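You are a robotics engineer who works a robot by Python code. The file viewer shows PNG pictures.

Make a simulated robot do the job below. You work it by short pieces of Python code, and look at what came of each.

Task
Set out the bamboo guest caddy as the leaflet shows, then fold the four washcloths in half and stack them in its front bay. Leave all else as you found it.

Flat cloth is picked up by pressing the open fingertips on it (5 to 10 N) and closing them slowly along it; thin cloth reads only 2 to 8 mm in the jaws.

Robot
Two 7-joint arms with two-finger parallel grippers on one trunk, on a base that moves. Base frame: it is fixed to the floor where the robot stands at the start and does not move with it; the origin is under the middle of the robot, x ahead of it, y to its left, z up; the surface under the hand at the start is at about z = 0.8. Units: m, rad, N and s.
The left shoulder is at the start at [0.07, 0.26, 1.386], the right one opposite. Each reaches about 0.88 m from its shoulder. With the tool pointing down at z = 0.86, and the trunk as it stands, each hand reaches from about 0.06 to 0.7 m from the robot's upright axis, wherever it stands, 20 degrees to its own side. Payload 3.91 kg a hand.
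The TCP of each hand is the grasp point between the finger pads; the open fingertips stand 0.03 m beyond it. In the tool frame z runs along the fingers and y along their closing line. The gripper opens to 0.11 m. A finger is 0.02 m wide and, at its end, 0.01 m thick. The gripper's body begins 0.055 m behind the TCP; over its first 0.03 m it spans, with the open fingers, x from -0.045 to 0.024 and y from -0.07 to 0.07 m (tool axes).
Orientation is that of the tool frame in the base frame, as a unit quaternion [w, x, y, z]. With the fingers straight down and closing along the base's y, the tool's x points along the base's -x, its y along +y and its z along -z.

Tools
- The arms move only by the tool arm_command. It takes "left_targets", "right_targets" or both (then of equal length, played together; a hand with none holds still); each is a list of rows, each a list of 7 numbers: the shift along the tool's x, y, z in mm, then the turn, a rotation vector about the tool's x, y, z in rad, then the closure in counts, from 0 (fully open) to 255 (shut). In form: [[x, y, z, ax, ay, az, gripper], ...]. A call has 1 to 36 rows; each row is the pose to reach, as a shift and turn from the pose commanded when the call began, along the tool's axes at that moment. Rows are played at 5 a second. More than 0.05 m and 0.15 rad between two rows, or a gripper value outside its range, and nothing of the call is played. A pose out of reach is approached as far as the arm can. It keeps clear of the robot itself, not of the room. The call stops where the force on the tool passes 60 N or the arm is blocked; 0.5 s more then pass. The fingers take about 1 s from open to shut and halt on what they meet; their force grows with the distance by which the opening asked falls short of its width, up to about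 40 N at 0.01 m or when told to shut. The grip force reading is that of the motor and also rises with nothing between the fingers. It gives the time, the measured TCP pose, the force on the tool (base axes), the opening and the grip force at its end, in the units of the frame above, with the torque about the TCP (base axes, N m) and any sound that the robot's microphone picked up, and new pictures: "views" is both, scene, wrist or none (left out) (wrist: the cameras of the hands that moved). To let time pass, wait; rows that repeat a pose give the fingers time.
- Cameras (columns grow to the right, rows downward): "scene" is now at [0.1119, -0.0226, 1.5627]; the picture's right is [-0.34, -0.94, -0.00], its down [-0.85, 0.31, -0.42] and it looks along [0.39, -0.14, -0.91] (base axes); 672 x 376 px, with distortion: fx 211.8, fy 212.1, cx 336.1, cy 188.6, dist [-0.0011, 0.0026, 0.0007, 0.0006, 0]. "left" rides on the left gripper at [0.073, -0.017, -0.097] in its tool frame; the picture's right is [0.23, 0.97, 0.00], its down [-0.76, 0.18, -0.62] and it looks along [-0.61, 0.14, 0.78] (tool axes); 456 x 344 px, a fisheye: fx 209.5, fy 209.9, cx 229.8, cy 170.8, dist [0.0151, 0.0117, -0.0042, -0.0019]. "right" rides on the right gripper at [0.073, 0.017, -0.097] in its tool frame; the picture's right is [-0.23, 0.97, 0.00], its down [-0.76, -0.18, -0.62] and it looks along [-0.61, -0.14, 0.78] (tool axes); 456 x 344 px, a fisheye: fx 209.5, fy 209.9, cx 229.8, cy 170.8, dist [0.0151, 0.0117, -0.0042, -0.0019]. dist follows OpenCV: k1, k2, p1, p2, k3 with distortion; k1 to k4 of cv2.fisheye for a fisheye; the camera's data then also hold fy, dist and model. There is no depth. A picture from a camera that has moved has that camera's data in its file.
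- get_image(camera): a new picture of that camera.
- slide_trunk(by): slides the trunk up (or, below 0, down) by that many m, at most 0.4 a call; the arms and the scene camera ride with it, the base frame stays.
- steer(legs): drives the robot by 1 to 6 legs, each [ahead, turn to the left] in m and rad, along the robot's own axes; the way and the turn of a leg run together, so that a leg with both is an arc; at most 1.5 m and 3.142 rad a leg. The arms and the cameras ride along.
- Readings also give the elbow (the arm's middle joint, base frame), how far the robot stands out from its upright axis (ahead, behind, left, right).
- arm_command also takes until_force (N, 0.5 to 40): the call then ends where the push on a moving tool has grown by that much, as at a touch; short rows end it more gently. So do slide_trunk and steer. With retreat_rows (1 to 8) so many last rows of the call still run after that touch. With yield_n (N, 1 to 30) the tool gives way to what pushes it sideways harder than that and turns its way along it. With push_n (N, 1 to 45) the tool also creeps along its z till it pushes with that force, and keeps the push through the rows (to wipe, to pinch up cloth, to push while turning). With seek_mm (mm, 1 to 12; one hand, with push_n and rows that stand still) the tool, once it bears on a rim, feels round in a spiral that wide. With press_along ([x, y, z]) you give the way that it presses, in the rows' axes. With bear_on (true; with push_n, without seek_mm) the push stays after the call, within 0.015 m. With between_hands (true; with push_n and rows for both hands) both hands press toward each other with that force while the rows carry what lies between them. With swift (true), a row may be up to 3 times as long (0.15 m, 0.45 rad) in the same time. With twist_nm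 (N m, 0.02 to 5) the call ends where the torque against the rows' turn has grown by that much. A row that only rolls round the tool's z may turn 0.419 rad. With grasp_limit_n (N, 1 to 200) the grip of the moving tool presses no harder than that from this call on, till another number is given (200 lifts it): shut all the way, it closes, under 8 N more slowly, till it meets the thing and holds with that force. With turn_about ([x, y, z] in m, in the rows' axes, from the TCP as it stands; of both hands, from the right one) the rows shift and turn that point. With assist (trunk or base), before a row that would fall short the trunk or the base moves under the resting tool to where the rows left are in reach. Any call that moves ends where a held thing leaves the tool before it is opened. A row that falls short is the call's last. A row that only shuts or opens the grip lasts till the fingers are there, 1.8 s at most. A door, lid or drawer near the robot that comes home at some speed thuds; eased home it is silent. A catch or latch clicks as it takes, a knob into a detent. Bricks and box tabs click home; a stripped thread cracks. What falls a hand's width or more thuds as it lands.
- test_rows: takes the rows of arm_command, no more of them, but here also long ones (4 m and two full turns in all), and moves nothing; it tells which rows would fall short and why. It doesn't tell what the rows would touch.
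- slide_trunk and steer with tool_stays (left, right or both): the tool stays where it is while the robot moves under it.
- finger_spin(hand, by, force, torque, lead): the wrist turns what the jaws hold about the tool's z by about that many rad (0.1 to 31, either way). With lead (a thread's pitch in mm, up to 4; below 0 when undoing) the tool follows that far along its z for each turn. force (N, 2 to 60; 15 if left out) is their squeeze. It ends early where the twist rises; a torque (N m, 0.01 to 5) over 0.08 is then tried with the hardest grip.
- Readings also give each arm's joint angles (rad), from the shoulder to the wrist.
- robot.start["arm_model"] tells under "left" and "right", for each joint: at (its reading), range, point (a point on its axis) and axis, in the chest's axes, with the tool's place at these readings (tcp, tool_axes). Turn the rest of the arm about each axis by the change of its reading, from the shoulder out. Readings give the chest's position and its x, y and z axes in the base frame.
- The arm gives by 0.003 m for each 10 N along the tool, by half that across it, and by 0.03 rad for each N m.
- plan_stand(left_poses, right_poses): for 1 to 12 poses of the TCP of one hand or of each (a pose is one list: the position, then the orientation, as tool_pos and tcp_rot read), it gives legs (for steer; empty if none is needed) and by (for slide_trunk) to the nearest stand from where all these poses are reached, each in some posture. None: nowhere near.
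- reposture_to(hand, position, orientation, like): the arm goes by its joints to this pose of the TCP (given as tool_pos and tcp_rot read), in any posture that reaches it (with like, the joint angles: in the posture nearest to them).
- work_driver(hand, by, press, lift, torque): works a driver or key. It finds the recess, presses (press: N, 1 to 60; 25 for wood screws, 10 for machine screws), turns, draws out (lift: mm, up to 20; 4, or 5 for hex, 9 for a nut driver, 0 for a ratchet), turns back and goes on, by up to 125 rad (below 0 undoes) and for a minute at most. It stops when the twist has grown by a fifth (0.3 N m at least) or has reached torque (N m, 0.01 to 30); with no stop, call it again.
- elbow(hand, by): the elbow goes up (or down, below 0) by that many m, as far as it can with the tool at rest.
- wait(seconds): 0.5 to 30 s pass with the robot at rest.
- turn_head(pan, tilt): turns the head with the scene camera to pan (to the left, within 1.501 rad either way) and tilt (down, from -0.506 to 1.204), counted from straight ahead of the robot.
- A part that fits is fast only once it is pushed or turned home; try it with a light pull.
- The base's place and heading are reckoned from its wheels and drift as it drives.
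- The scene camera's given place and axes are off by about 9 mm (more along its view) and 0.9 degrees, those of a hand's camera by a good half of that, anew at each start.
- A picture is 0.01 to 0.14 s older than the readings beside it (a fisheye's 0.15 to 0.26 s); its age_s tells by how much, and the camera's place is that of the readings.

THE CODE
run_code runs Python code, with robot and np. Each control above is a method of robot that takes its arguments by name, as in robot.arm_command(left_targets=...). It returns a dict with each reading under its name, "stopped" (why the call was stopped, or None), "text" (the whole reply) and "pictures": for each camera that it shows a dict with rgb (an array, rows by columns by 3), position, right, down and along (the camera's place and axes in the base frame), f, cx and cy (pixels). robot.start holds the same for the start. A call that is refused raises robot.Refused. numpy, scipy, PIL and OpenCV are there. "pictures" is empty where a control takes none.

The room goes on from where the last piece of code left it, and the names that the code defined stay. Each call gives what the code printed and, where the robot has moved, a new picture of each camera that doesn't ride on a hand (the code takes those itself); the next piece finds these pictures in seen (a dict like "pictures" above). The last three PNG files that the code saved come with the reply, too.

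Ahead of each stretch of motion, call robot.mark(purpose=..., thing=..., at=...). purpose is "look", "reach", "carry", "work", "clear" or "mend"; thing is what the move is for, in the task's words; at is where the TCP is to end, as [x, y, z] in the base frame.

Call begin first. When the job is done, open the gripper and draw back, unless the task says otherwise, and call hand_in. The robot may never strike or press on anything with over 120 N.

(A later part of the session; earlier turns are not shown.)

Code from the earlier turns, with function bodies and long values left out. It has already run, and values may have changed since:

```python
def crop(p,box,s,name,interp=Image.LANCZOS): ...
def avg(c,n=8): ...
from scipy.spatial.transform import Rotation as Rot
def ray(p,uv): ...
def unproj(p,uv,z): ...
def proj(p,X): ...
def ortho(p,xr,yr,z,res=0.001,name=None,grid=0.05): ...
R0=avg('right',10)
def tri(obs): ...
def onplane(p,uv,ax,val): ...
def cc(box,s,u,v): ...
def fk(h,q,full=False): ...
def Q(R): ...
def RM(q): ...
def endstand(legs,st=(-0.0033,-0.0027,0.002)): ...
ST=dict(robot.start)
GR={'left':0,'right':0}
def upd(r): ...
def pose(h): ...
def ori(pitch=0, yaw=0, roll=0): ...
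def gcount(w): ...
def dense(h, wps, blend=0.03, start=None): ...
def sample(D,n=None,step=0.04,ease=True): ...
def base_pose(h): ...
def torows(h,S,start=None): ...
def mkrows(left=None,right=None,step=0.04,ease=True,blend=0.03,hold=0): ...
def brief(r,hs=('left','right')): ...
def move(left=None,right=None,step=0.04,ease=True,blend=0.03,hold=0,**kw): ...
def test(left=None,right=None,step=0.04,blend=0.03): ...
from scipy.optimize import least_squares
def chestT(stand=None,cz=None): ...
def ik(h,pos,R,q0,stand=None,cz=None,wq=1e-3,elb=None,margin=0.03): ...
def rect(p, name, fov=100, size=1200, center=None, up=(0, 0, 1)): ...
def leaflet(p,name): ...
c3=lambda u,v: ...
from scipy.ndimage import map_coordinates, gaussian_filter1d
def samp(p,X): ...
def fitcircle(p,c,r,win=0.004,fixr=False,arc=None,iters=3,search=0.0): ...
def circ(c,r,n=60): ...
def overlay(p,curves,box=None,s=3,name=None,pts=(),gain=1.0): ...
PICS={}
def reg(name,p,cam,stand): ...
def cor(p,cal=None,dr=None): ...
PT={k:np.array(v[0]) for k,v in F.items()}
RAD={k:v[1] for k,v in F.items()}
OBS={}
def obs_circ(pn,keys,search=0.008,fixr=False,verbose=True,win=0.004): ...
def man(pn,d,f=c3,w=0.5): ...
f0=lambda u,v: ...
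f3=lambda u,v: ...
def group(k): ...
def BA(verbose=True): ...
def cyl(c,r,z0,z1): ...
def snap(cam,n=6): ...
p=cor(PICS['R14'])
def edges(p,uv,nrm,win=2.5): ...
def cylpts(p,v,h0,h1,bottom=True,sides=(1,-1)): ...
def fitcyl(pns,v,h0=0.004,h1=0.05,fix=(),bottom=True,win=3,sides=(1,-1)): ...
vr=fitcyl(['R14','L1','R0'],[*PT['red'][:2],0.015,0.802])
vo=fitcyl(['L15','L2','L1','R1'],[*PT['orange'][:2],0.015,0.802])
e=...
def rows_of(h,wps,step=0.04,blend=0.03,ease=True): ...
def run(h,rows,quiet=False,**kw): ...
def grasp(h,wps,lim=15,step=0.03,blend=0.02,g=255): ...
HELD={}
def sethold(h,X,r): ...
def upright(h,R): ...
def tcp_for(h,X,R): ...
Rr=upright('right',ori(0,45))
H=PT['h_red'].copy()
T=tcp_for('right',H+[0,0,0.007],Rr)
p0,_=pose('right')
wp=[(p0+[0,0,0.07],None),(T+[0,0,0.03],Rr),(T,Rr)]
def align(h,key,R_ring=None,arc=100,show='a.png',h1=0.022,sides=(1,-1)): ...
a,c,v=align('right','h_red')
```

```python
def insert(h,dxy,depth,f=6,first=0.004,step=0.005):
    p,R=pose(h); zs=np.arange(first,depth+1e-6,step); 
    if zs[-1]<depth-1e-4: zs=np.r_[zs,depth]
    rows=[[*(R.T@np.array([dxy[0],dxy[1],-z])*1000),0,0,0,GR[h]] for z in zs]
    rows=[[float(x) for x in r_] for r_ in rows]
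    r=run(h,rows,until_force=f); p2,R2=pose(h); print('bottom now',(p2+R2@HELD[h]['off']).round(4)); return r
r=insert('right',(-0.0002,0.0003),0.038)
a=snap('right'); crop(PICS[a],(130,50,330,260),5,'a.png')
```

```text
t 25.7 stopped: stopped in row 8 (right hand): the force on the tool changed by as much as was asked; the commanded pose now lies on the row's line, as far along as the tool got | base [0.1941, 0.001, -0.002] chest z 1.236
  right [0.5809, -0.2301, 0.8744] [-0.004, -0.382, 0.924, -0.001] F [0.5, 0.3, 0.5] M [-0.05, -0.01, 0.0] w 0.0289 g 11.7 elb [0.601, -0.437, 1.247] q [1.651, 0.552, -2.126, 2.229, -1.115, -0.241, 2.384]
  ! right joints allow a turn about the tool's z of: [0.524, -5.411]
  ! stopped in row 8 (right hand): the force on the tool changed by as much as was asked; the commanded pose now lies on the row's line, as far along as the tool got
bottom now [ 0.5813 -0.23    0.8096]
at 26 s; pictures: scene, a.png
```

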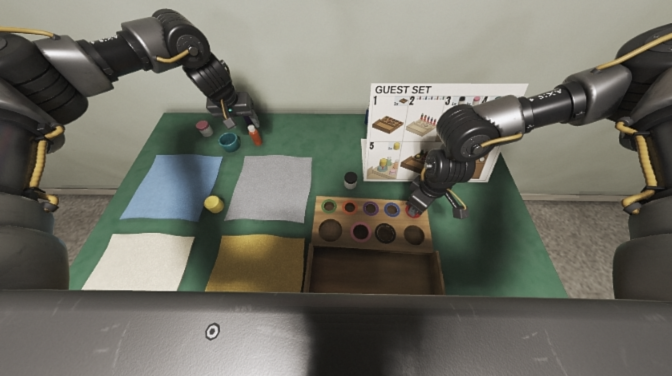

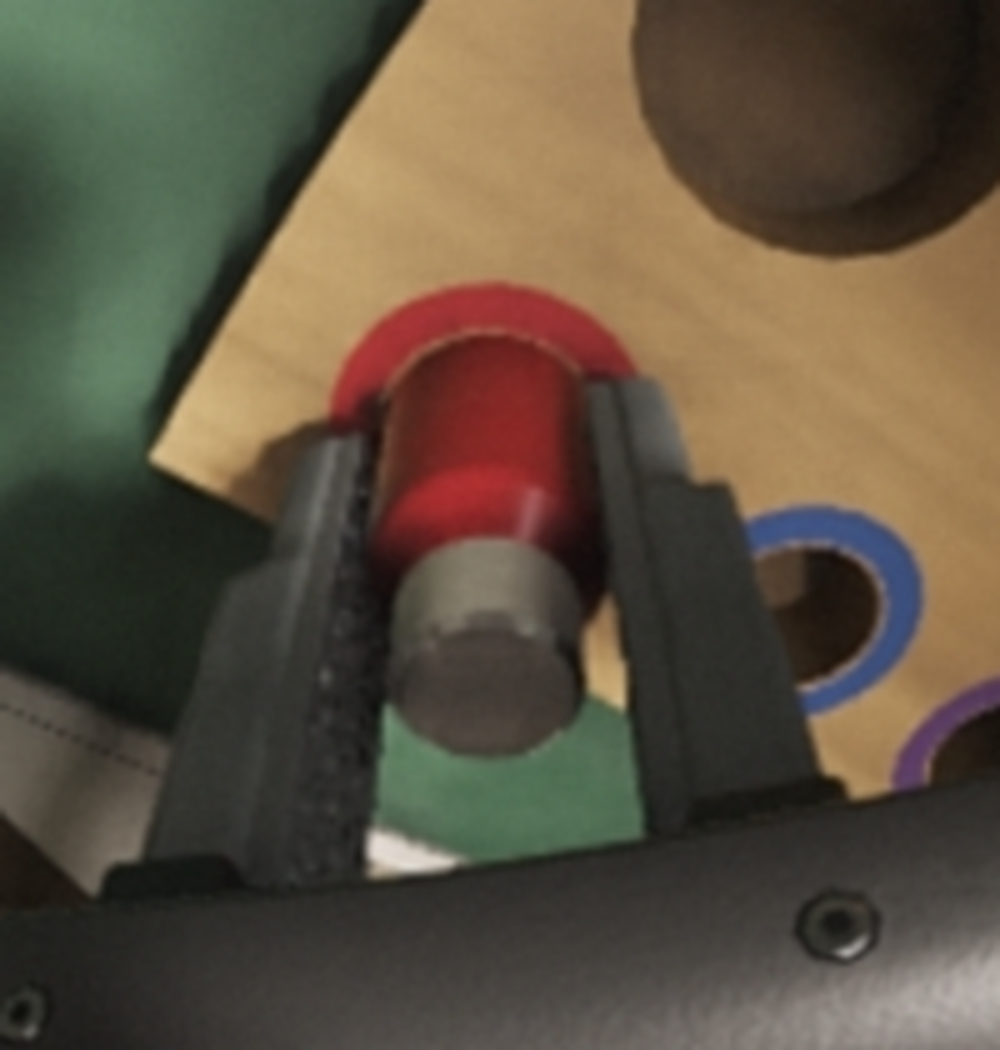

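```python
p=cor(PICS['R17'])
overlay(p,[circ([*PT[k][:2],z],r_) for k,r_ in [('h_white',0.0285),('h_black',0.0225),('h_blue',0.0156)] for z in (0.8336,0.8096)],(230,0,400,190),5,'a.png',gain=1.6)
def release(h,w,wps,step=0.04,blend=0.03,other=None):
    GR[h]=gcount(w); rows=[[0,0,0,0,0,0,GR[h]]]+rows_of(h,wps,step,blend)
    return run(h,rows)
p0,_=pose('right')
robot.mark(purpose='clear',thing='the red bottle',at=[0.63,-0.40,1.12])
r=release('right',0.046,[(p0+[0,0,0.09],None),([0.63,-0.40,1.12],ori(5,20))])
def gpose(B,R,zc,a=0.017):
    # the axis of the thing passes through the point a along the fingers beyond the TCP, at height zc
    return np.array([B[0],B[1],zc])-R[:,2]*a
Rl=ori(15,5); G=gpose([0.8748,0.3068],Rl,0.853); print(G)
robot.mark(purpose='reach',thing='the orange bottle',at=list(G))
r=grasp('left',[(G-Rl[:,2]*0.045,Rl,gcount(0.055)),(G,Rl,gcount(0.048))])
a=snap('left'); print(a)
v=fitcyl([a],[0.8748,0.3068,0.015,0.802],h0=0.002,h1=0.022,fix=(3,))
overlay(cor(PICS[a]),cyl(v,v[2],v[3],0.864)+cyl(v,0.011,0.868,0.882),(130,30,330,260),4.5,'b.png');
```

```text
t 28.9 stopped: None | base [0.1941, 0.001, -0.002] chest z 1.2366
  right [0.6287, -0.4012, 1.1201] [0.044, -0.174, 0.984, 0.009] F [-0.2, 0.0, 0.0] M [-0.01, -0.02, 0.0] w 0.046 g 0.0 elb [0.424, -0.567, 1.394] q [2.431, 1.004, -2.22, 2.126, -1.367, 0.367, 2.25]
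  ! right joints allow a turn about the tool's z of: [0.698, -5.236]
[0.87041682 0.30641652 0.86942074]
t 32.3 stopped: None | base [0.1941, 0.001, -0.002] chest z 1.2366
  left [0.8706, 0.3063, 0.8694] [0.129, -0.044, 0.991, 0.008] F [-0.1, 0.1, 0.6] M [-0.01, 0.02, 0.0] w 0.0289 g 11.9 elb [0.61, 0.416, 1.188] q [1.447, 0.506, -1.745, 1.119, -1.117, -0.169, 2.271]
  ! left joints allow a turn about the tool's z of: [5.585, -0.873]
L19
['L19'] cyl [0.8761 0.3065 0.0148 0.802 ] res 0.04
at 32 s; pictures: scene, a.png, b.png
```

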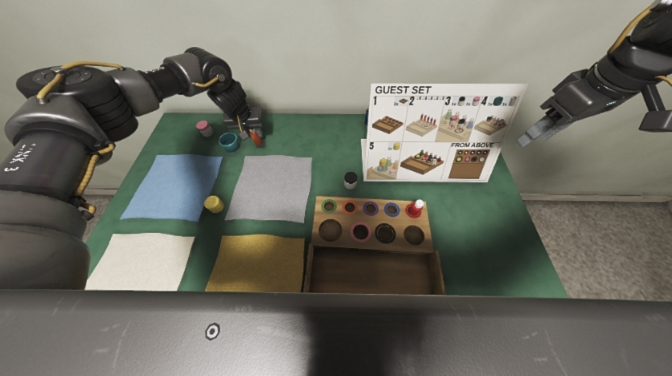

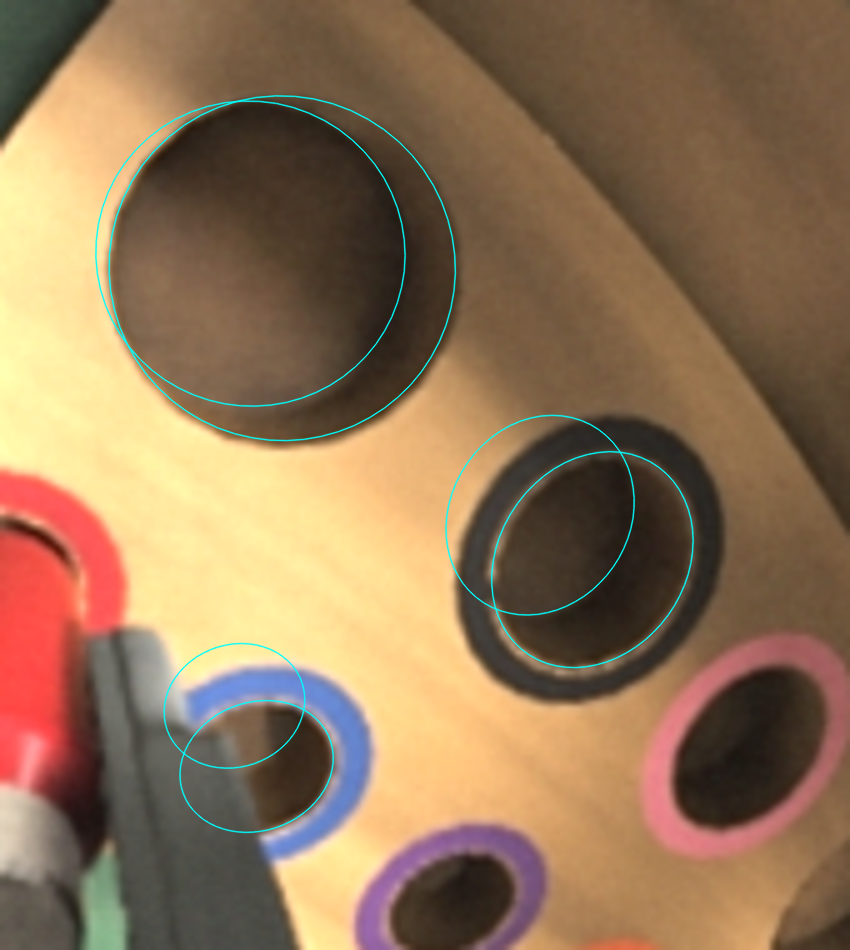

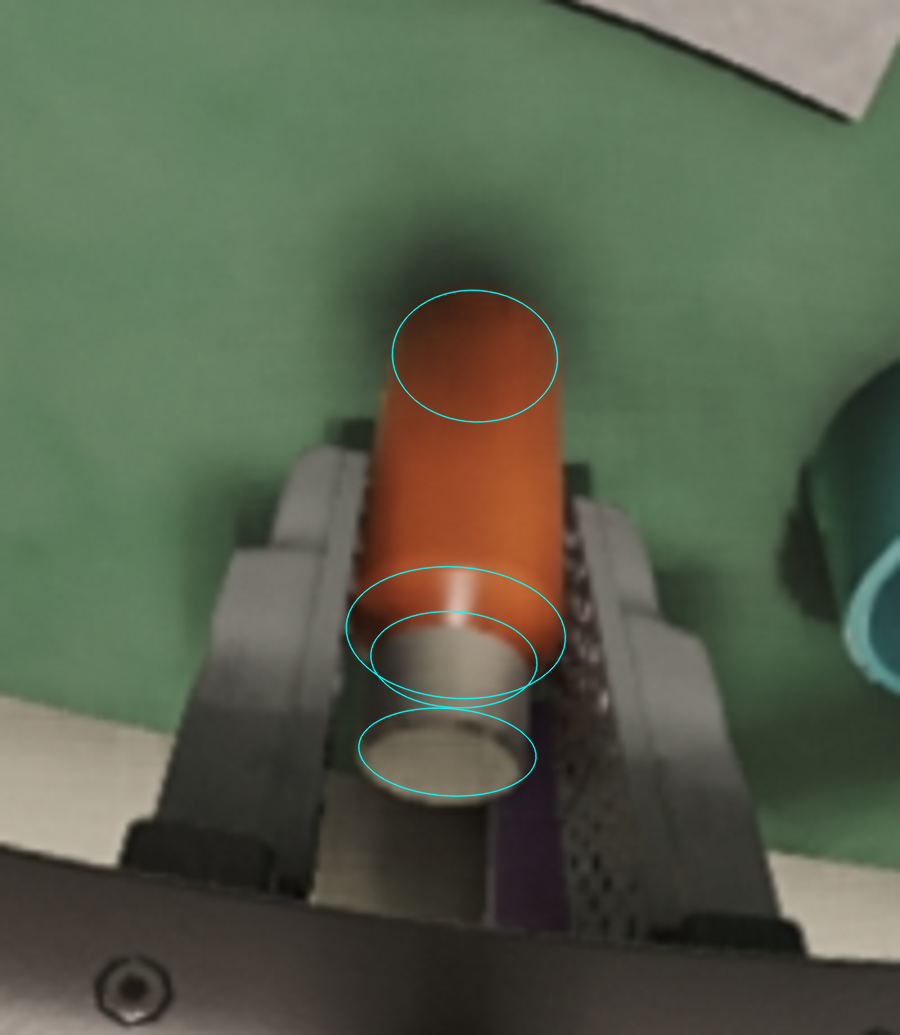

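```python
sethold('left',[0.8758,0.3065,0.802],0.015)
Rl=upright('left',ori(15,-65)); H=PT['h_orange'].copy()
T=tcp_for('left',H+[0,0,0.007],Rl); p0,_=pose('left')
wp=[(p0+[-0.005,0,0.075],None),(T+[0,0,0.035],Rl),(T,Rl)]
test(left=wp)
robot.mark(purpose='carry',thing='the orange bottle',at=list(T-[0,0,0.03]))
r=move(left=wp,blend=0.035,hold=1)
a,c,v=align('left','h_orange',R_ring=0.0235)
print(T-pose('left')[0])
crop(PICS[a],(0,0,456,344),3,'b.png')
```

```text
in tool [12.2 -0.6 66.5] [-0.256  0.005 -0.967]
16 rows: every row is in reach
t 34.2 stopped: stopped in row 5 (left hand): the held thing left the tool; the commanded pose is now the measured one | base [0.1941, 0.001, -0.002] chest z 1.2402
  left [0.8149, 0.2456, 0.9445] [0.131, 0.067, 0.989, -0.008] F [0.1, -0.1, 0.3] M [0.01, 0.03, 0.0] w 0.0112 g 0.1 elb [0.603, 0.436, 1.233] q [1.559, 0.567, -1.686, 1.534, -1.271, -0.201, 2.388]
  ! left joints allow a turn about the tool's z of: [5.585, -0.698]
  ! stopped in row 5 (left hand): the held thing left the tool; the commanded pose is now the measured one
['L20'] cyl [0.8197 0.244  0.0138 0.8771] res 0.32
L20 ring-PT [ 0.9 -1.3  0. ] e 0.06 | held-pred [-0.5 -0.5] | ring-held [-227.  -284.2]
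[-0.22496954 -0.27972924 -0.03651989]
at 34 s; pictures: scene, a.png, b.png
```

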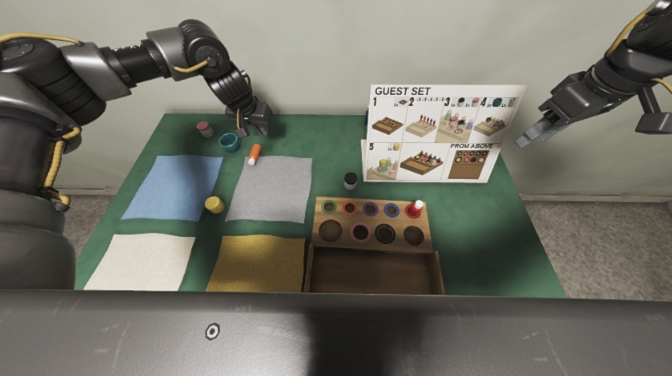

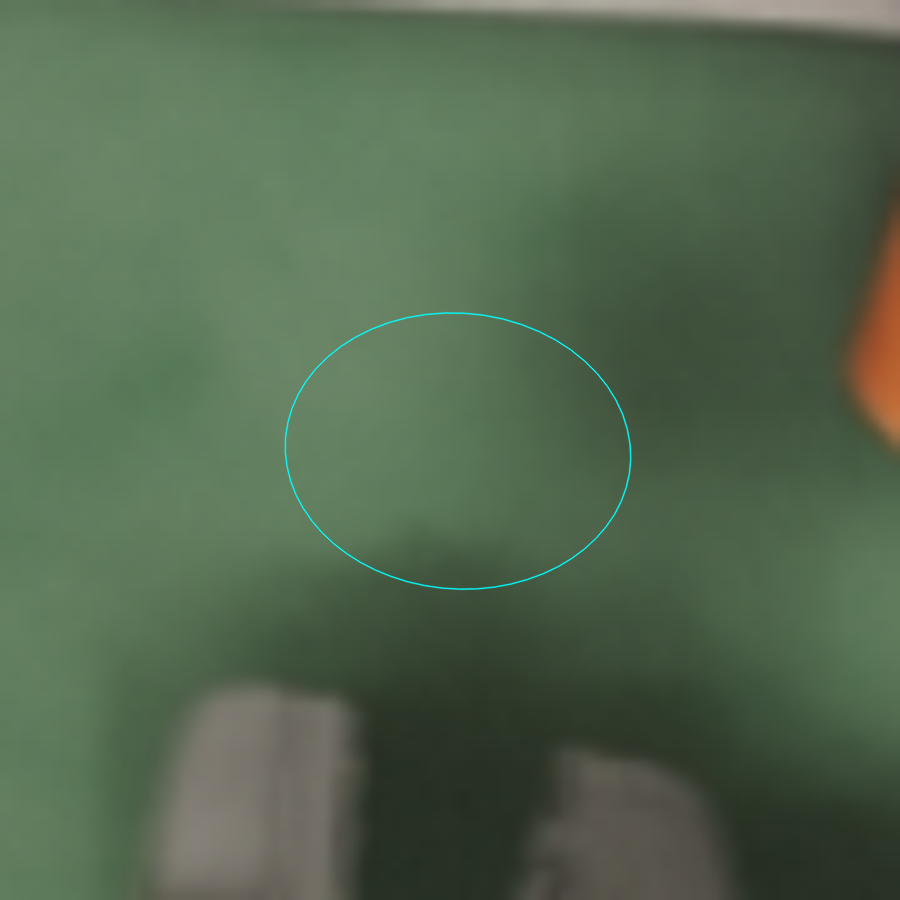

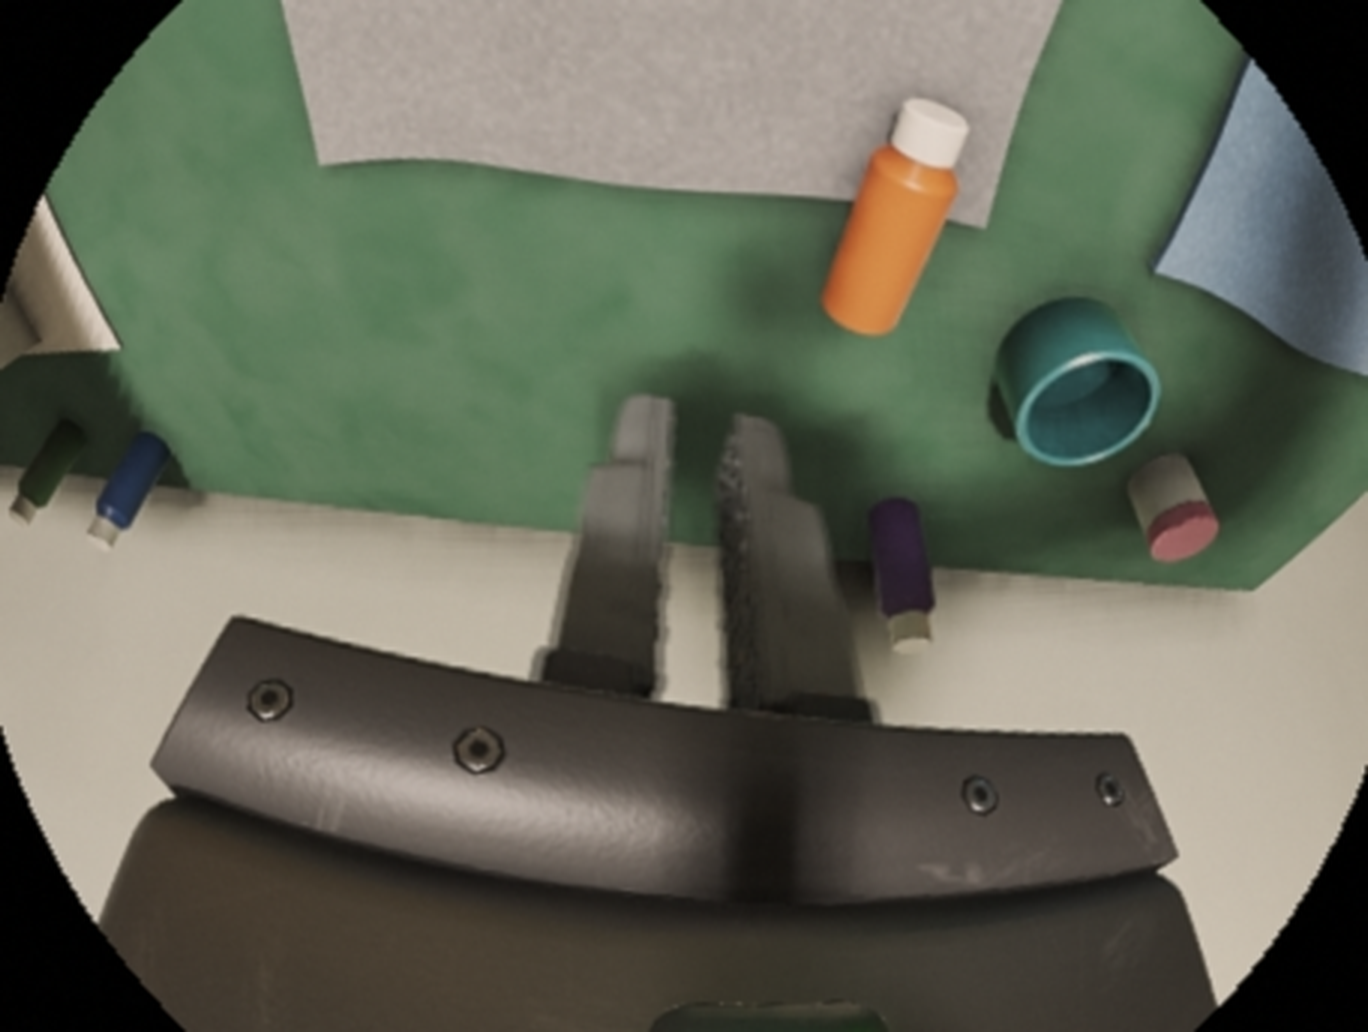

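```python
a=snap('left'); b=snap('scene'); print(a,b)
p=cor(PICS[a])
ortho(p,(0.72,0.92),(0.22,0.42),0.817,0.0002,'a.png',grid=0.02)
ortho(cor(PICS[b]),(0.72,0.92),(0.22,0.42),0.817,0.0002,'b.png',grid=0.02)
crop(PICS['L19'],(0,0,456,344),3,'c.png')
```

```text
L21 S22
at 35 s; pictures: a.png, b.png, c.png
```

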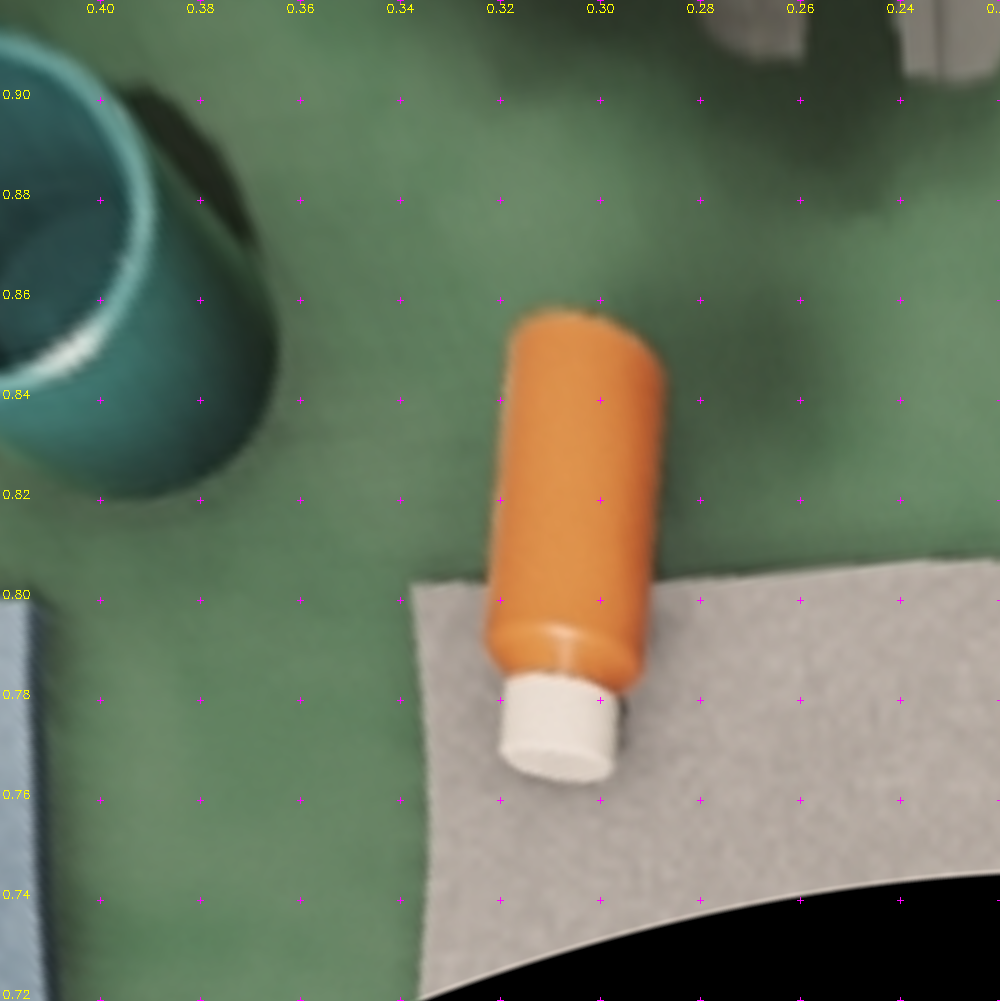

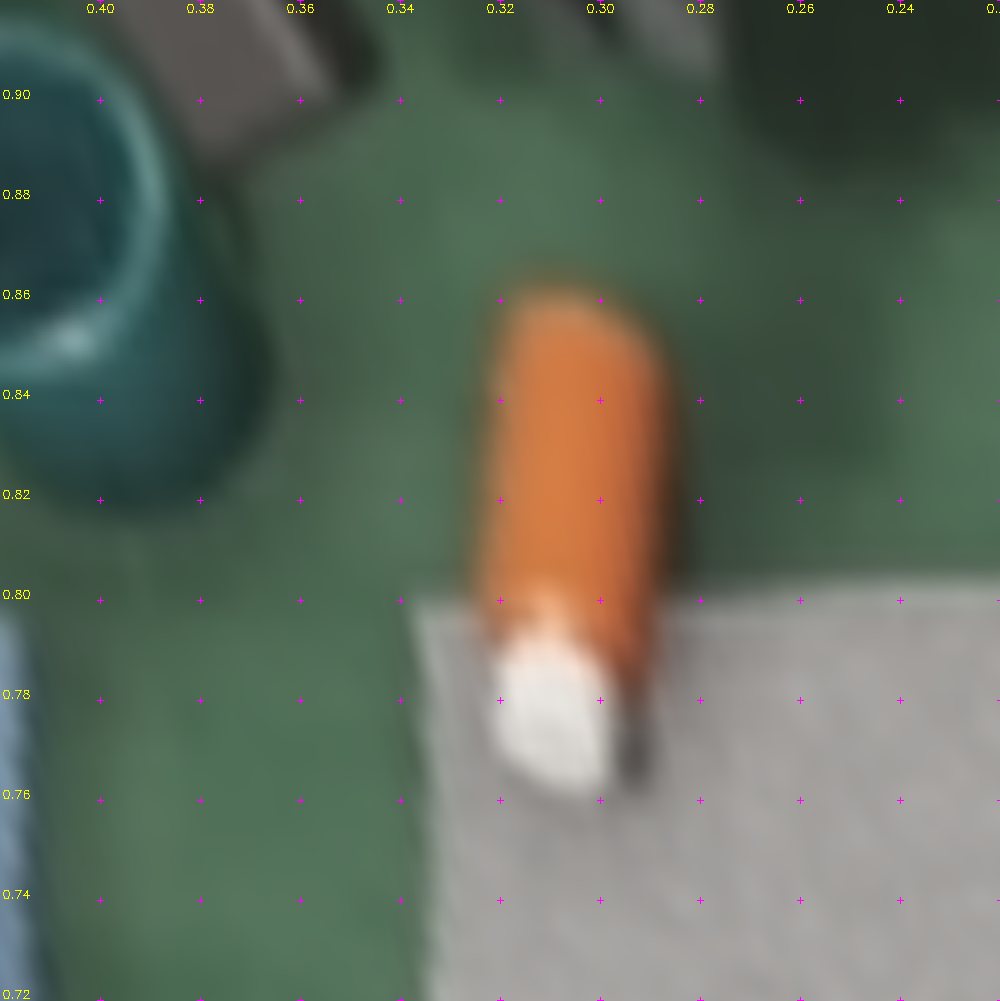

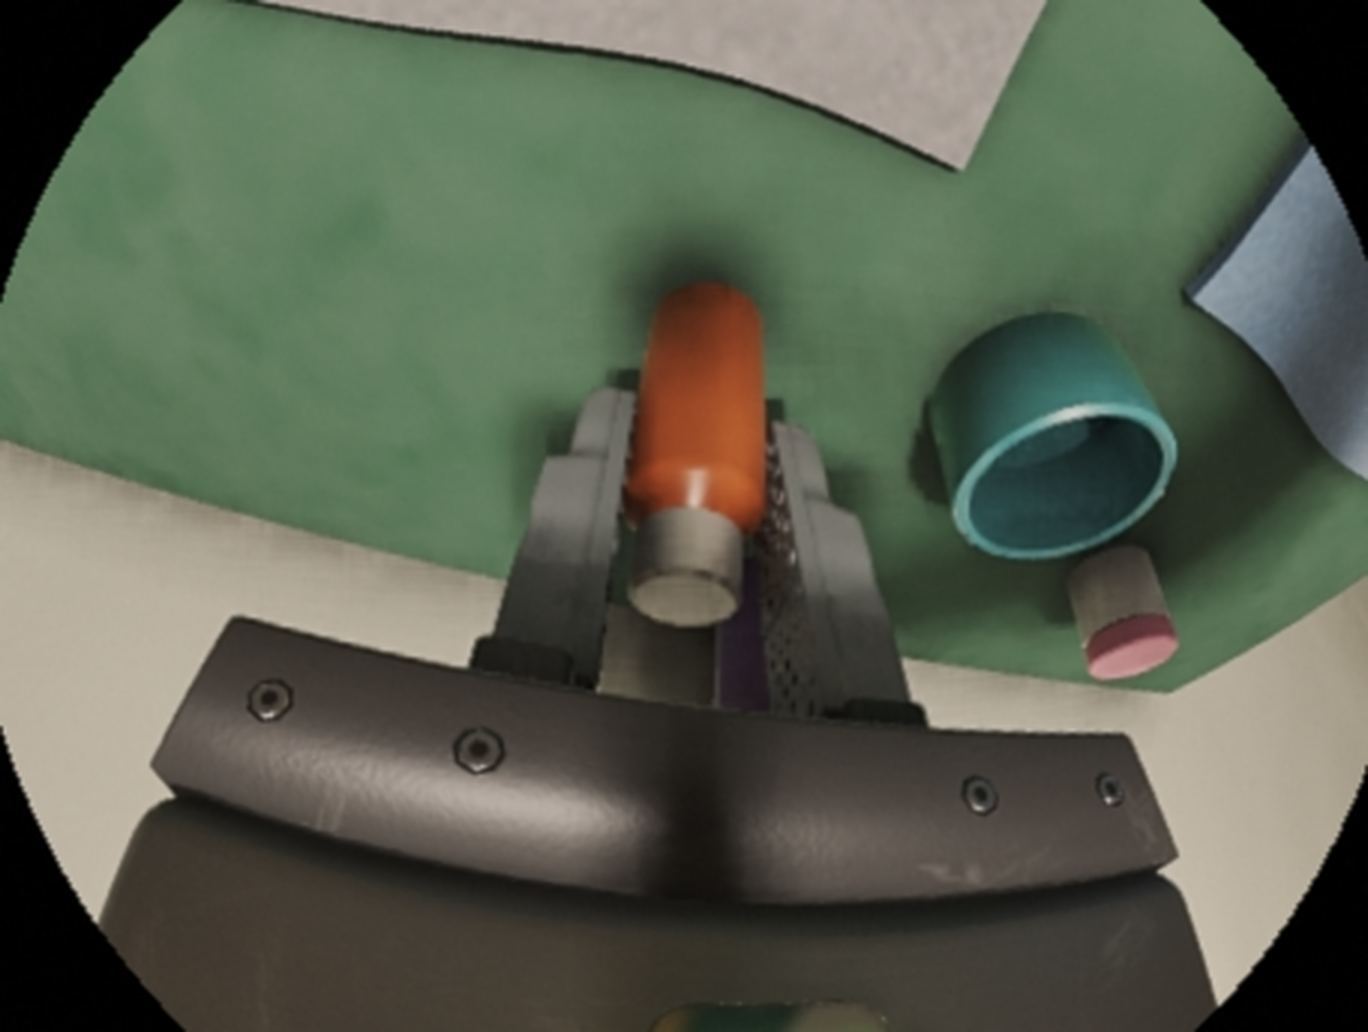

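```python
def gcyl(p,B,u,r,h0,h1,n=14):
    # silhouette points of a cylinder with foot B and unit axis u
    o=p['position']; d=o-B; d=d-u*(d@u); D=np.linalg.norm(d); e1=d/D; e2=np.cross(u,e1); da=np.arccos(min(r/D,1))
    X=np.array([B+u*h+r*(np.cos(da)*e1+s*np.sin(da)*e2) for s in(1,-1) for h in np.linspace(h0,h1,n)])
    uv=proj(p,X); t=proj(p,X+u*1e-4)-uv; t/=np.linalg.norm(t,axis=1,keepdims=True)
    return uv,np.stack([-t[:,1],t[:,0]],1)
def circ3(c,u,r,n=60):
    e1=np.cross(u,[0.3,0.5,0.81]);e1/=np.linalg.norm(e1);e2=np.cross(u,e1);a=np.linspace(0,2*np.pi,n)[:,None]
    return c+r*(np.cos(a)*e1+np.sin(a)*e2)
def bottle(B,u): return [circ3(B+u*h,u,r) for h,r in[(0,0.015),(0.060,0.015),(0.067,0.011),(0.081,0.011)]]
def fitg(pns,B,u,r=0.0148,h0=0.003,h1=0.055,win=3,prior=(0.003,0.08)):
    ps=[cor(PICS[n]) for n in pns]; B0=np.array(B,float);u0=np.array(u,float);u0/=np.linalg.norm(u0)
    e1=np.cross(u0,[0.3,0.5,0.81]);e1/=np.linalg.norm(e1);e2=np.cross(u0,e1)
    def mk(x):
        uu=u0+x[2]*e1+x[3]*e2; return B0+x[0]*e1+x[1]*e2,uu/np.linalg.norm(uu)
    x=np.zeros(4)
    for it in range(4):
        E=[]
        for p in ps:
            uv,n=gcyl(p,*mk(x),r,h0,h1); t,g=edges(p,uv,n,win); E.append((uv+n*t[:,None],n,np.sqrt(np.minimum(g/np.median(g),1.3))))
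        f=lambda x:np.concatenate([((gcyl(p,*mk(x),r,h0,h1)[0]-e)*n).sum(1)*w for p,(e,n,w) in zip(ps,E)]+[x[:2]/prior[0]*0.5,x[2:]/prior[1]*0.5])
        s=least_squares(f,x,loss='cauchy',f_scale=0.3,x_scale=[1e-3,1e-3,0.02,0.02]); x=s.x; win=max(1.5,win*0.75)
    B,u=mk(x); print(B.round(4),u.round(3),np.median(np.abs(s.fun)).round(2)); return B,u
Bo,uo=fitg(['L21'],[0.848,0.3015,0.817],[-0.996,0.083,0.05])
overlay(cor(PICS['L21']),bottle(Bo,uo),(250,15,350,125),9,'a.png')
yawo=np.degrees(np.arctan2(-uo[1],-uo[0])); Rp=ori(45,yawo)
C=Bo+uo*0.046; G=C-Rp[:,2]*0.022; print(C,G)
qL=np.array(ST['left_joint angles']); q,err,pts=ik('left',G,Rp,qL); print('pick',q.round(2),err,pts[3:].round(3))
for yw in [70,90,110,130]:
    Rq=ori(-45,yw); Tq=PT['h_orange']+[0,0,0.046-0.024]-Rq[:,2]*0.022
    q2,err,pts=ik('left',Tq,Rq,np.r_[q[:6],0]); print(yw,q2.round(2),round(err,4),pts[3].round(3),pts[4].round(3))
r=test(left=[(G-Rp[:,2]*0.06+[0,0,0.02],Rp,gcount(0.05)),(G,Rp),(G+[0,0,0.09],Rp),([0.68,0.13,0.97],ori(0,45)),(Tq+[0,0,0.06],ori(-45,110)),(Tq,ori(-45,110))],step=0.048)
```

```text
[0.848  0.304  0.8128] [-0.997  0.075  0.025] 0.07
[0.80214515 0.30749564 0.81394967] [0.78663286 0.30866558 0.82950602]
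pick [ 1.22  0.88 -1.9   1.8  -0.23 -0.79  1.91] 1.1580198301350248e-06 [[0.512 0.531 1.139]
 [0.631 0.373 1.015]
 [0.653 0.319 0.964]
 [0.691 0.316 0.925]]
70 [ 1.47  0.32 -2.11  1.83 -0.33  0.13 -2.05] 0.0 [0.631 0.351 1.186] [0.652 0.153 1.063]
90 [ 1.37  0.4  -2.03  2.   -0.32 -0.26 -1.85] 0.0 [0.617 0.379 1.155] [0.611 0.168 1.054]
110 [ 1.21  0.42 -1.88  2.12 -0.4  -0.68 -1.66] 0.0 [0.598 0.386 1.104] [0.571 0.161 1.045]
130 [ 1.08  0.34 -1.76  2.18 -0.6  -1.1  -1.32] 0.0 [0.587 0.357 1.061] [0.538 0.129 1.042]
29 rows: left hand would fall short: row 11, 12, 13, 14, 15, 16, 17, 18, 19, 20, 21, 22, 23, 24, 25, 26, 27, 28, 29 (row 11: joint 5, 7 at its end (1 is at the shoulder); short by 0.015 m and 0.07 rad; another posture of the arm reaches the last pose; with assist the robot looks for a place from which the rows are in reach)
at 35 s; pictures: scene, a.png
```

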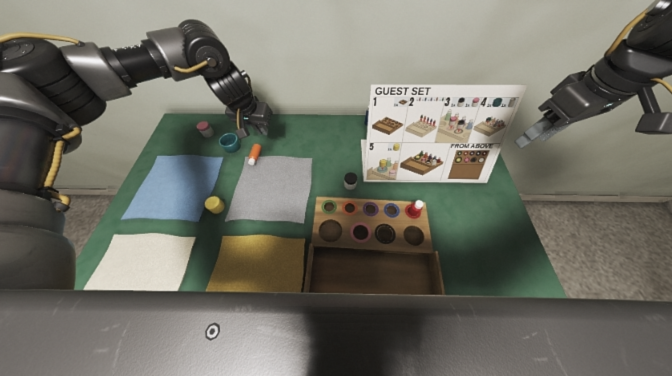

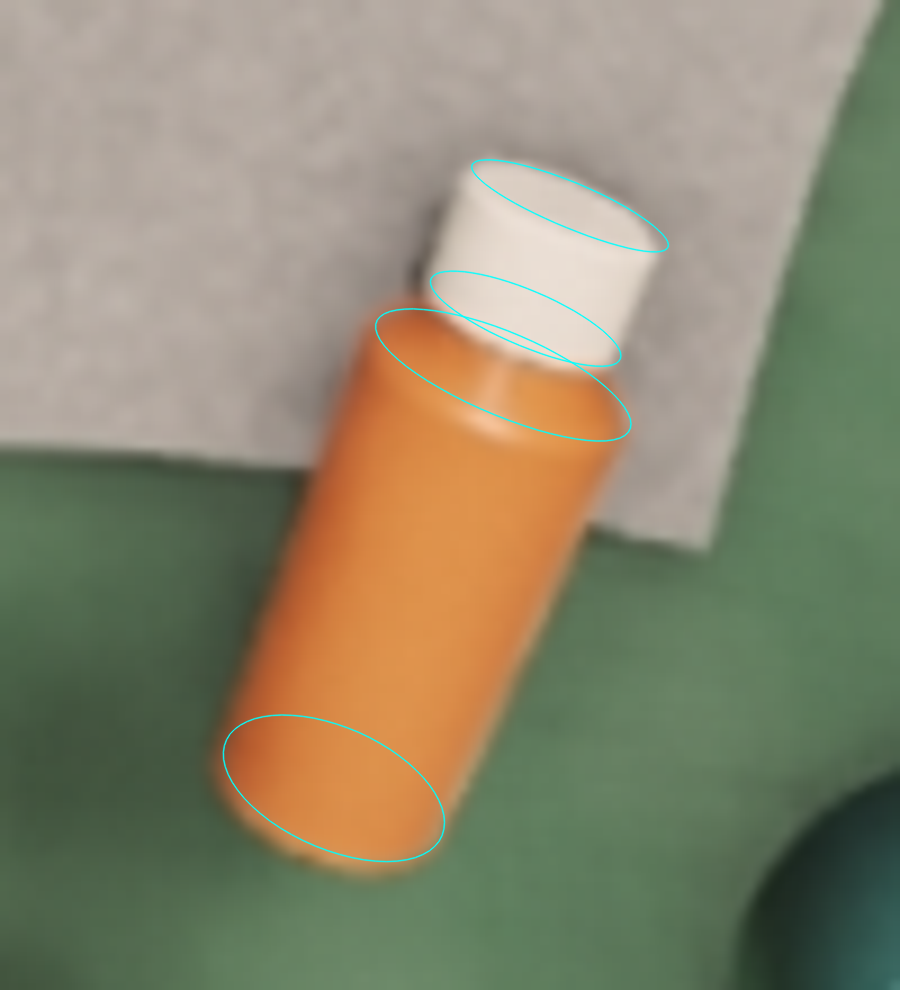

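```python
Bo=np.array([0.849,0.302,0.817]);uo=np.array([-0.996,0.08,0.05]);uo/=np.linalg.norm(uo)
yawo=np.degrees(np.arctan2(-uo[1],-uo[0])); Rp=ori(45,yawo)
C=Bo+uo*0.045; G=C-Rp[:,2]*0.021; print(C,G)
def follow(h,wps,q0=None,stand=None,cz=None,step=0.04,start=None,every=1):
    S=sample(dense(h,wps,0.03,start),None,step); q=np.array(ST[h+'_joint angles']) if q0 is None else q0
    for i in range(len(S[0])):
        q,err,pts=ik(h,S[0][i],S[1][i].as_matrix(),q,stand,cz)
        if i%every==0 or i==len(S[0])-1: print(i+1,S[0][i].round(3),q.round(2),round(err,3),pts[3].round(2))
    return q
pre=[(G+[-0.02,0,0.055],Rp,gcount(0.05)),(G,Rp)]
test(left=pre)
for mid in [(ori(25,40),ori(-10,80)),(ori(20,60),ori(0,100)),(ori(15,20),ori(-15,60))]:
  for yw in [90,115]:
    Rq=ori(-45,yw); Tq=PT['h_orange']+[0,0,0.046-0.024]-Rq[:,2]*0.022
    r=test(left=pre+[(G+[0,0,0.07],Rp),([0.74,0.24,0.95],mid[0]),([0.66,0.12,0.96],mid[1]),(Tq+[0,0,0.06],Rq),(Tq,Rq)],step=0.048)
follow('left',pre+[(G+[0,0,0.07],Rp),([0.74,0.24,0.95],ori(25,40)),([0.66,0.12,0.96],ori(-10,80)),(Tq+[0,0,0.06],Rq),(Tq,Rq)],step=0.048)
```

```text
[0.80420051 0.30559835 0.81924897] [0.78939894 0.30678723 0.83409821]
8 rows: every row is in reach
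27 rows: left hand would fall short: row 10, 11, 12, 13, 14, 15, 16, 17, 18, 19, 20, 21, 22, 23, 24, 25, 26, 27 (row 10: joint 5, 7 at its end (1 is at the shoulder); short by 0.008 m and 0.07 rad; another posture of the arm reaches the last pose; with assist the robot looks for a place from which the rows are in reach)
29 rows: left hand would fall short: row 10, 11, 12, 13, 14, 15, 16, 17, 18, 19, 20, 21, 22, 23, 24, 25, 26, 27, 28, 29 (row 10: joint 5, 7 at its end (1 is at the shoulder); short by 0.007 m and 0.052 rad; another posture of the arm reaches the last pose; with assist the robot looks for a place from which the rows are in reach)
30 rows: left hand would fall short: row 11, 12, 13, 14, 15, 16, 17, 18, 19, 20, 21, 22, 23, 24, 25, 26, 27, 28, 29, 30 (row 11: joint 5, 7 at its end (1 is at the shoulder); short by 0.013 m and 0.14 rad; another posture of the arm reaches the last pose; with assist the robot looks for a place from which the rows are in reach)
30 rows: left hand would fall short: row 10, 11, 12, 13, 14, 15, 16, 17, 18, 19, 20, 21, 22, 23, 24, 25, 26, 27, 28, 29, 30 (row 10: joint 5, 7 at its end (1 is at the shoulder); short by 0.003 m and 0.035 rad; another posture of the arm reaches the last pose; with assist the robot looks for a place from which the rows are in reach)
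26 rows: left hand would fall short: row 11, 12, 13, 14, 15, 16, 17, 18, 19, 20, 21, 22, 23, 24, 25, 26 (row 11: joint 5, 7 at its end (1 is at the shoulder); short by 0.014 m and 0.087 rad; another posture of the arm reaches the last pose; with assist the robot looks for a place from which the rows are in reach)
29 rows: left hand would fall short: row 11, 12, 13, 14, 15, 16, 17, 18, 19, 20, 21, 22, 23, 24, 25, 26, 27, 28, 29 (row 11: joint 5, 7 at its end (1 is at the shoulder); short by 0.011 m and 0.07 rad; another posture of the arm reaches the last pose; with assist the robot looks for a place from which the rows are in reach)
1 [0.81  0.252 0.939] [ 1.54  0.61 -1.69  1.6  -1.23 -0.27  2.41] 0.0 [0.59 0.45 1.23]
2 [0.802 0.263 0.929] [ 1.5   0.69 -1.69  1.72 -1.15 -0.4   2.42] 0.0 [0.58 0.47 1.21]
3 [0.79  0.278 0.915] [ 1.44  0.78 -1.7   1.84 -1.01 -0.58  2.38] 0.0 [0.55 0.5  1.2 ]
4 [0.779 0.294 0.901] [ 1.35  0.88 -1.72  1.93 -0.8  -0.74  2.25] 0.0 [0.53 0.53 1.18]
5 [0.775 0.306 0.877] [ 1.25  0.94 -1.77  1.94 -0.45 -0.85  2.  ] 0.0 [0.5  0.55 1.16]
6 [0.789 0.307 0.862] [ 1.23  0.91 -1.78  1.86 -0.39 -0.81  1.95] 0.0 [0.51 0.54 1.15]
7 [0.787 0.304 0.903] [ 1.32  0.91 -1.75  1.94 -0.62 -0.83  2.15] 0.0 [0.51 0.54 1.17]
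8 [0.78  0.294 0.913] [ 1.33  0.84 -1.65  1.96 -0.95 -0.87  2.5 ] 0.0 [0.53 0.52 1.17]
9 [0.772 0.284 0.92 ] [ 1.27  0.75 -1.48  1.95 -1.32 -0.88  2.83] 0.0 [0.55 0.49 1.16]
10 [0.765 0.273 0.927] [ 1.27  0.71 -1.43  1.93 -1.44 -0.82  2.97] 0.018 [0.56 0.48 1.15]
11 [0.757 0.263 0.934] [ 1.26  0.71 -1.37  1.89 -1.44 -0.74  2.97] 0.051 [0.56 0.48 1.15]
12 [0.75  0.253 0.941] [ 1.26  0.71 -1.34  1.85 -1.44 -0.65  2.97] 0.084 [0.56 0.48 1.15]
13 [0.742 0.242 0.948] [ 1.29  0.69 -1.34  1.78 -1.44 -0.53  2.97] 0.117 [0.57 0.48 1.16]
14 [0.731 0.227 0.951] [ 1.29  0.68 -1.32  1.72 -1.44 -0.41  2.97] 0.142 [0.57 0.47 1.16]
15 [0.72  0.21  0.953] [ 1.28  0.66 -1.29  1.65 -1.44 -0.29  2.97] 0.165 [0.57 0.47 1.16]
16 [0.709 0.193 0.954] [ 1.35  0.6  -1.36  1.51 -1.44 -0.1   2.97] 0.187 [0.59 0.45 1.17]
17 [0.697 0.176 0.955] [ 1.65 -0.11 -2.54  0.66 -1.44  1.05  2.97] 0.205 [0.64 0.2  1.25]
18 [0.686 0.159 0.957] [ 1.64 -0.1  -2.54  0.63 -1.44  1.15  2.97] 0.214 [0.64 0.2  1.24]
19 [0.674 0.142 0.958] [ 1.61 -0.1  -2.54  0.61 -1.44  1.25  2.97] 0.225 [0.64 0.2  1.23]
20 [0.663 0.124 0.959] [ 1.59 -0.1  -2.54  0.59 -1.44  1.36  2.97] 0.237 [0.64 0.2  1.22]
21 [0.652 0.104 0.957] [ 1.53 -0.11 -2.54  0.52 -1.44  1.46  2.97] 0.254 [0.64 0.2  1.2 ]
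22 [0.64  0.081 0.952] [ 1.45 -0.15 -2.54  0.4  -1.44  1.56  2.97] 0.273 [0.63 0.19 1.17]
23 [0.629 0.059 0.948] [ 1.29 -0.22 -2.54  0.13 -1.44  1.66  2.97] 0.291 [0.61 0.16 1.12]
24 [0.617 0.037 0.943] [ 1.23 -0.24 -2.54  0.06 -1.44  1.77  2.97] 0.303 [0.6  0.15 1.09]
25 [0.606 0.015 0.939] [ 1.07 -0.22  0.8   0.06 -1.44 -1.79  2.97] 0.283 [0.61 0.2  1.08]
26 [ 0.594 -0.007  0.935] [ 1.03 -0.22  0.69  0.06 -1.44 -1.55  2.97] 0.298 [0.6  0.2  1.07]
27 [ 0.586 -0.024  0.915] [ 0.98 -0.2   0.44  0.06 -1.44 -1.19  2.97] 0.301 [0.59 0.2  1.06]
28 [ 0.585 -0.025  0.885] [ 0.95 -0.16  0.15  0.06 -1.44 -0.85  2.97] 0.286 [0.59 0.2  1.05]
29 [ 0.585 -0.025  0.871] [ 0.93 -0.15 -0.    0.06 -1.44 -0.68  2.97] 0.278 [0.59 0.2  1.04]
at 35 s; pictures: scene
```

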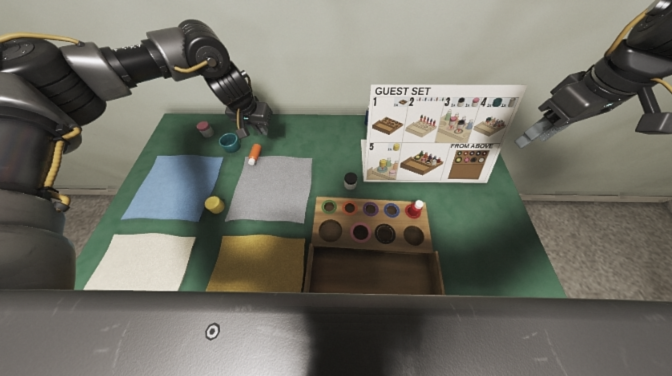

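```python
Rq=ori(46,-70,180); Tq=PT['h_orange']+[0,0,0.046-0.024]-Rq[:,2]*0.022
carry=[(G+[0,0,0.08],Rp),([0.73,0.2,0.94],ori(45,-25,60)),([0.66,0.09,0.945],ori(45,-48,120)),(Tq+[0,0,0.07],Rq)]
r=test(left=[(G,Rp)]+carry,step=0.049)
robot.mark(purpose='mend',thing='the orange bottle',at=list(G))
G1=G-Rp[:,2]*0.035+[0,0,0.012]
r=move(left=[(G1+[0.005,-0.01,0.035],ori(35,-8),gcount(0.05)),(G1,Rp,gcount(0.05))],step=0.035,hold=1)
a=snap('left'); print(a)
overlay(cor(PICS[a]),bottle(Bo,uo),(130,30,330,230),5,'a.png');
```

```text
Traceback (most recent call last):
  File "code27", line 4, in <module>
    r=test(left=[(G,Rp)]+carry,step=0.049)
  File "code8", line 83, in test
    r=robot.test_rows(**rows); print(len(list(rows.values())[0]),'rows:',r['text']); return r
Refused: the rows must be a list of 1 to 36 entries
at 35 s; pictures: none, as the robot has not moved
```

```python
def testw(h,wps):
    S=(np.array([w[0] for w in wps],float),Rot.from_matrix(np.array([w[1] for w in wps])),np.array([GR[h]]*len(wps),float))
    r=robot.test_rows(**{h+'_targets':torows(h,S)}); print(r['text']); return r
r=testw('left',[(G,Rp)]+carry+[(Tq,Rq)])
if 'every row is in reach' in r['text']:
    robot.mark(purpose='mend',thing='the orange bottle',at=list(G))
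    G1=G-Rp[:,2]*0.035+[0,0,0.012]
    r=move(left=[(G1+[0.005,-0.01,0.035],ori(35,-8),gcount(0.05)),(G1,Rp,gcount(0.05))],step=0.035,hold=1)
    a=snap('left'); print(a)
    overlay(cor(PICS[a]),bottle(Bo,uo),(130,30,330,230),5,'a.png');
```

```text
left hand would fall short: row 5, 6 (row 5: joint 5, 7 at its end (1 is at the shoulder); short by 0.072 m and 2.601 rad; another posture of the arm reaches the last pose; with assist the robot looks for a place from which the rows are in reach)
at 35 s; pictures: scene
```

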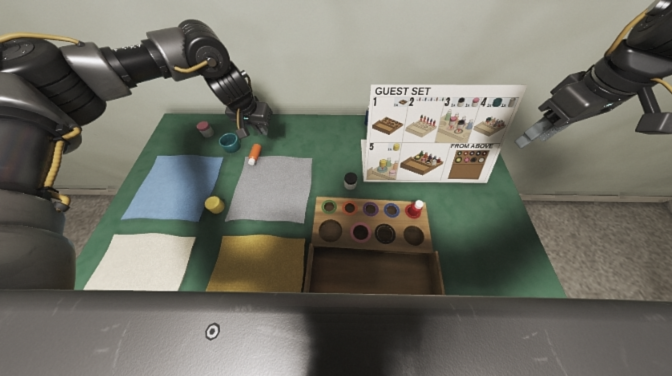

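```python
def torows(h,S,start=None):
    p0,R0=start if start else base_pose(h)
    P_,R_,G_=S
    sh=(P_-p0)@R0*1000; rv=(Rot.from_matrix(R0).inv()*R_).as_rotvec()
    prev=np.zeros(3)
    for i in range(len(rv)):
        n=np.linalg.norm(rv[i])
        if n>1e-6:
            alt=rv[i]*(1-2*np.pi/n)
            if np.linalg.norm(alt-prev)<np.linalg.norm(rv[i]-prev): rv[i]=alt
        prev=rv[i]
    return [[float(x) for x in np.r_[sh[i],rv[i],np.clip(G_[i],0,255)]] for i in range(len(P_))]
r=testw('left',[(G,Rp)]+carry+[(Tq,Rq)])
if 'every row is in reach' in r['text']:
    robot.mark(purpose='mend',thing='the orange bottle',at=list(G))
    G1=G-Rp[:,2]*0.035+[0,0,0.012]
    r=move(left=[(G1+[0.005,-0.01,0.035],ori(35,-8),gcount(0.05)),(G1,Rp,gcount(0.05))],step=0.035,hold=1)
    a=snap('left'); print(a)
    overlay(cor(PICS[a]),bottle(Bo,uo),(130,30,330,230),5,'a.png');
```

```text
every row is in reach
t 36.5 stopped: None | base [0.1941, 0.001, -0.002] chest z 1.2402
  left [0.7644, 0.309, 0.8707] [0.382, 0.037, 0.923, -0.014] F [0.2, -0.1, 0.2] M [0.02, 0.03, 0.02] w 0.0502 g 0.0 elb [0.489, 0.552, 1.144] q [1.18, 0.963, -1.717, 1.958, -0.422, -0.869, 1.946]
  ! left joints allow a turn about the tool's z of: [5.236, -1.222]
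L23
at 36 s; pictures: scene, a.png
```

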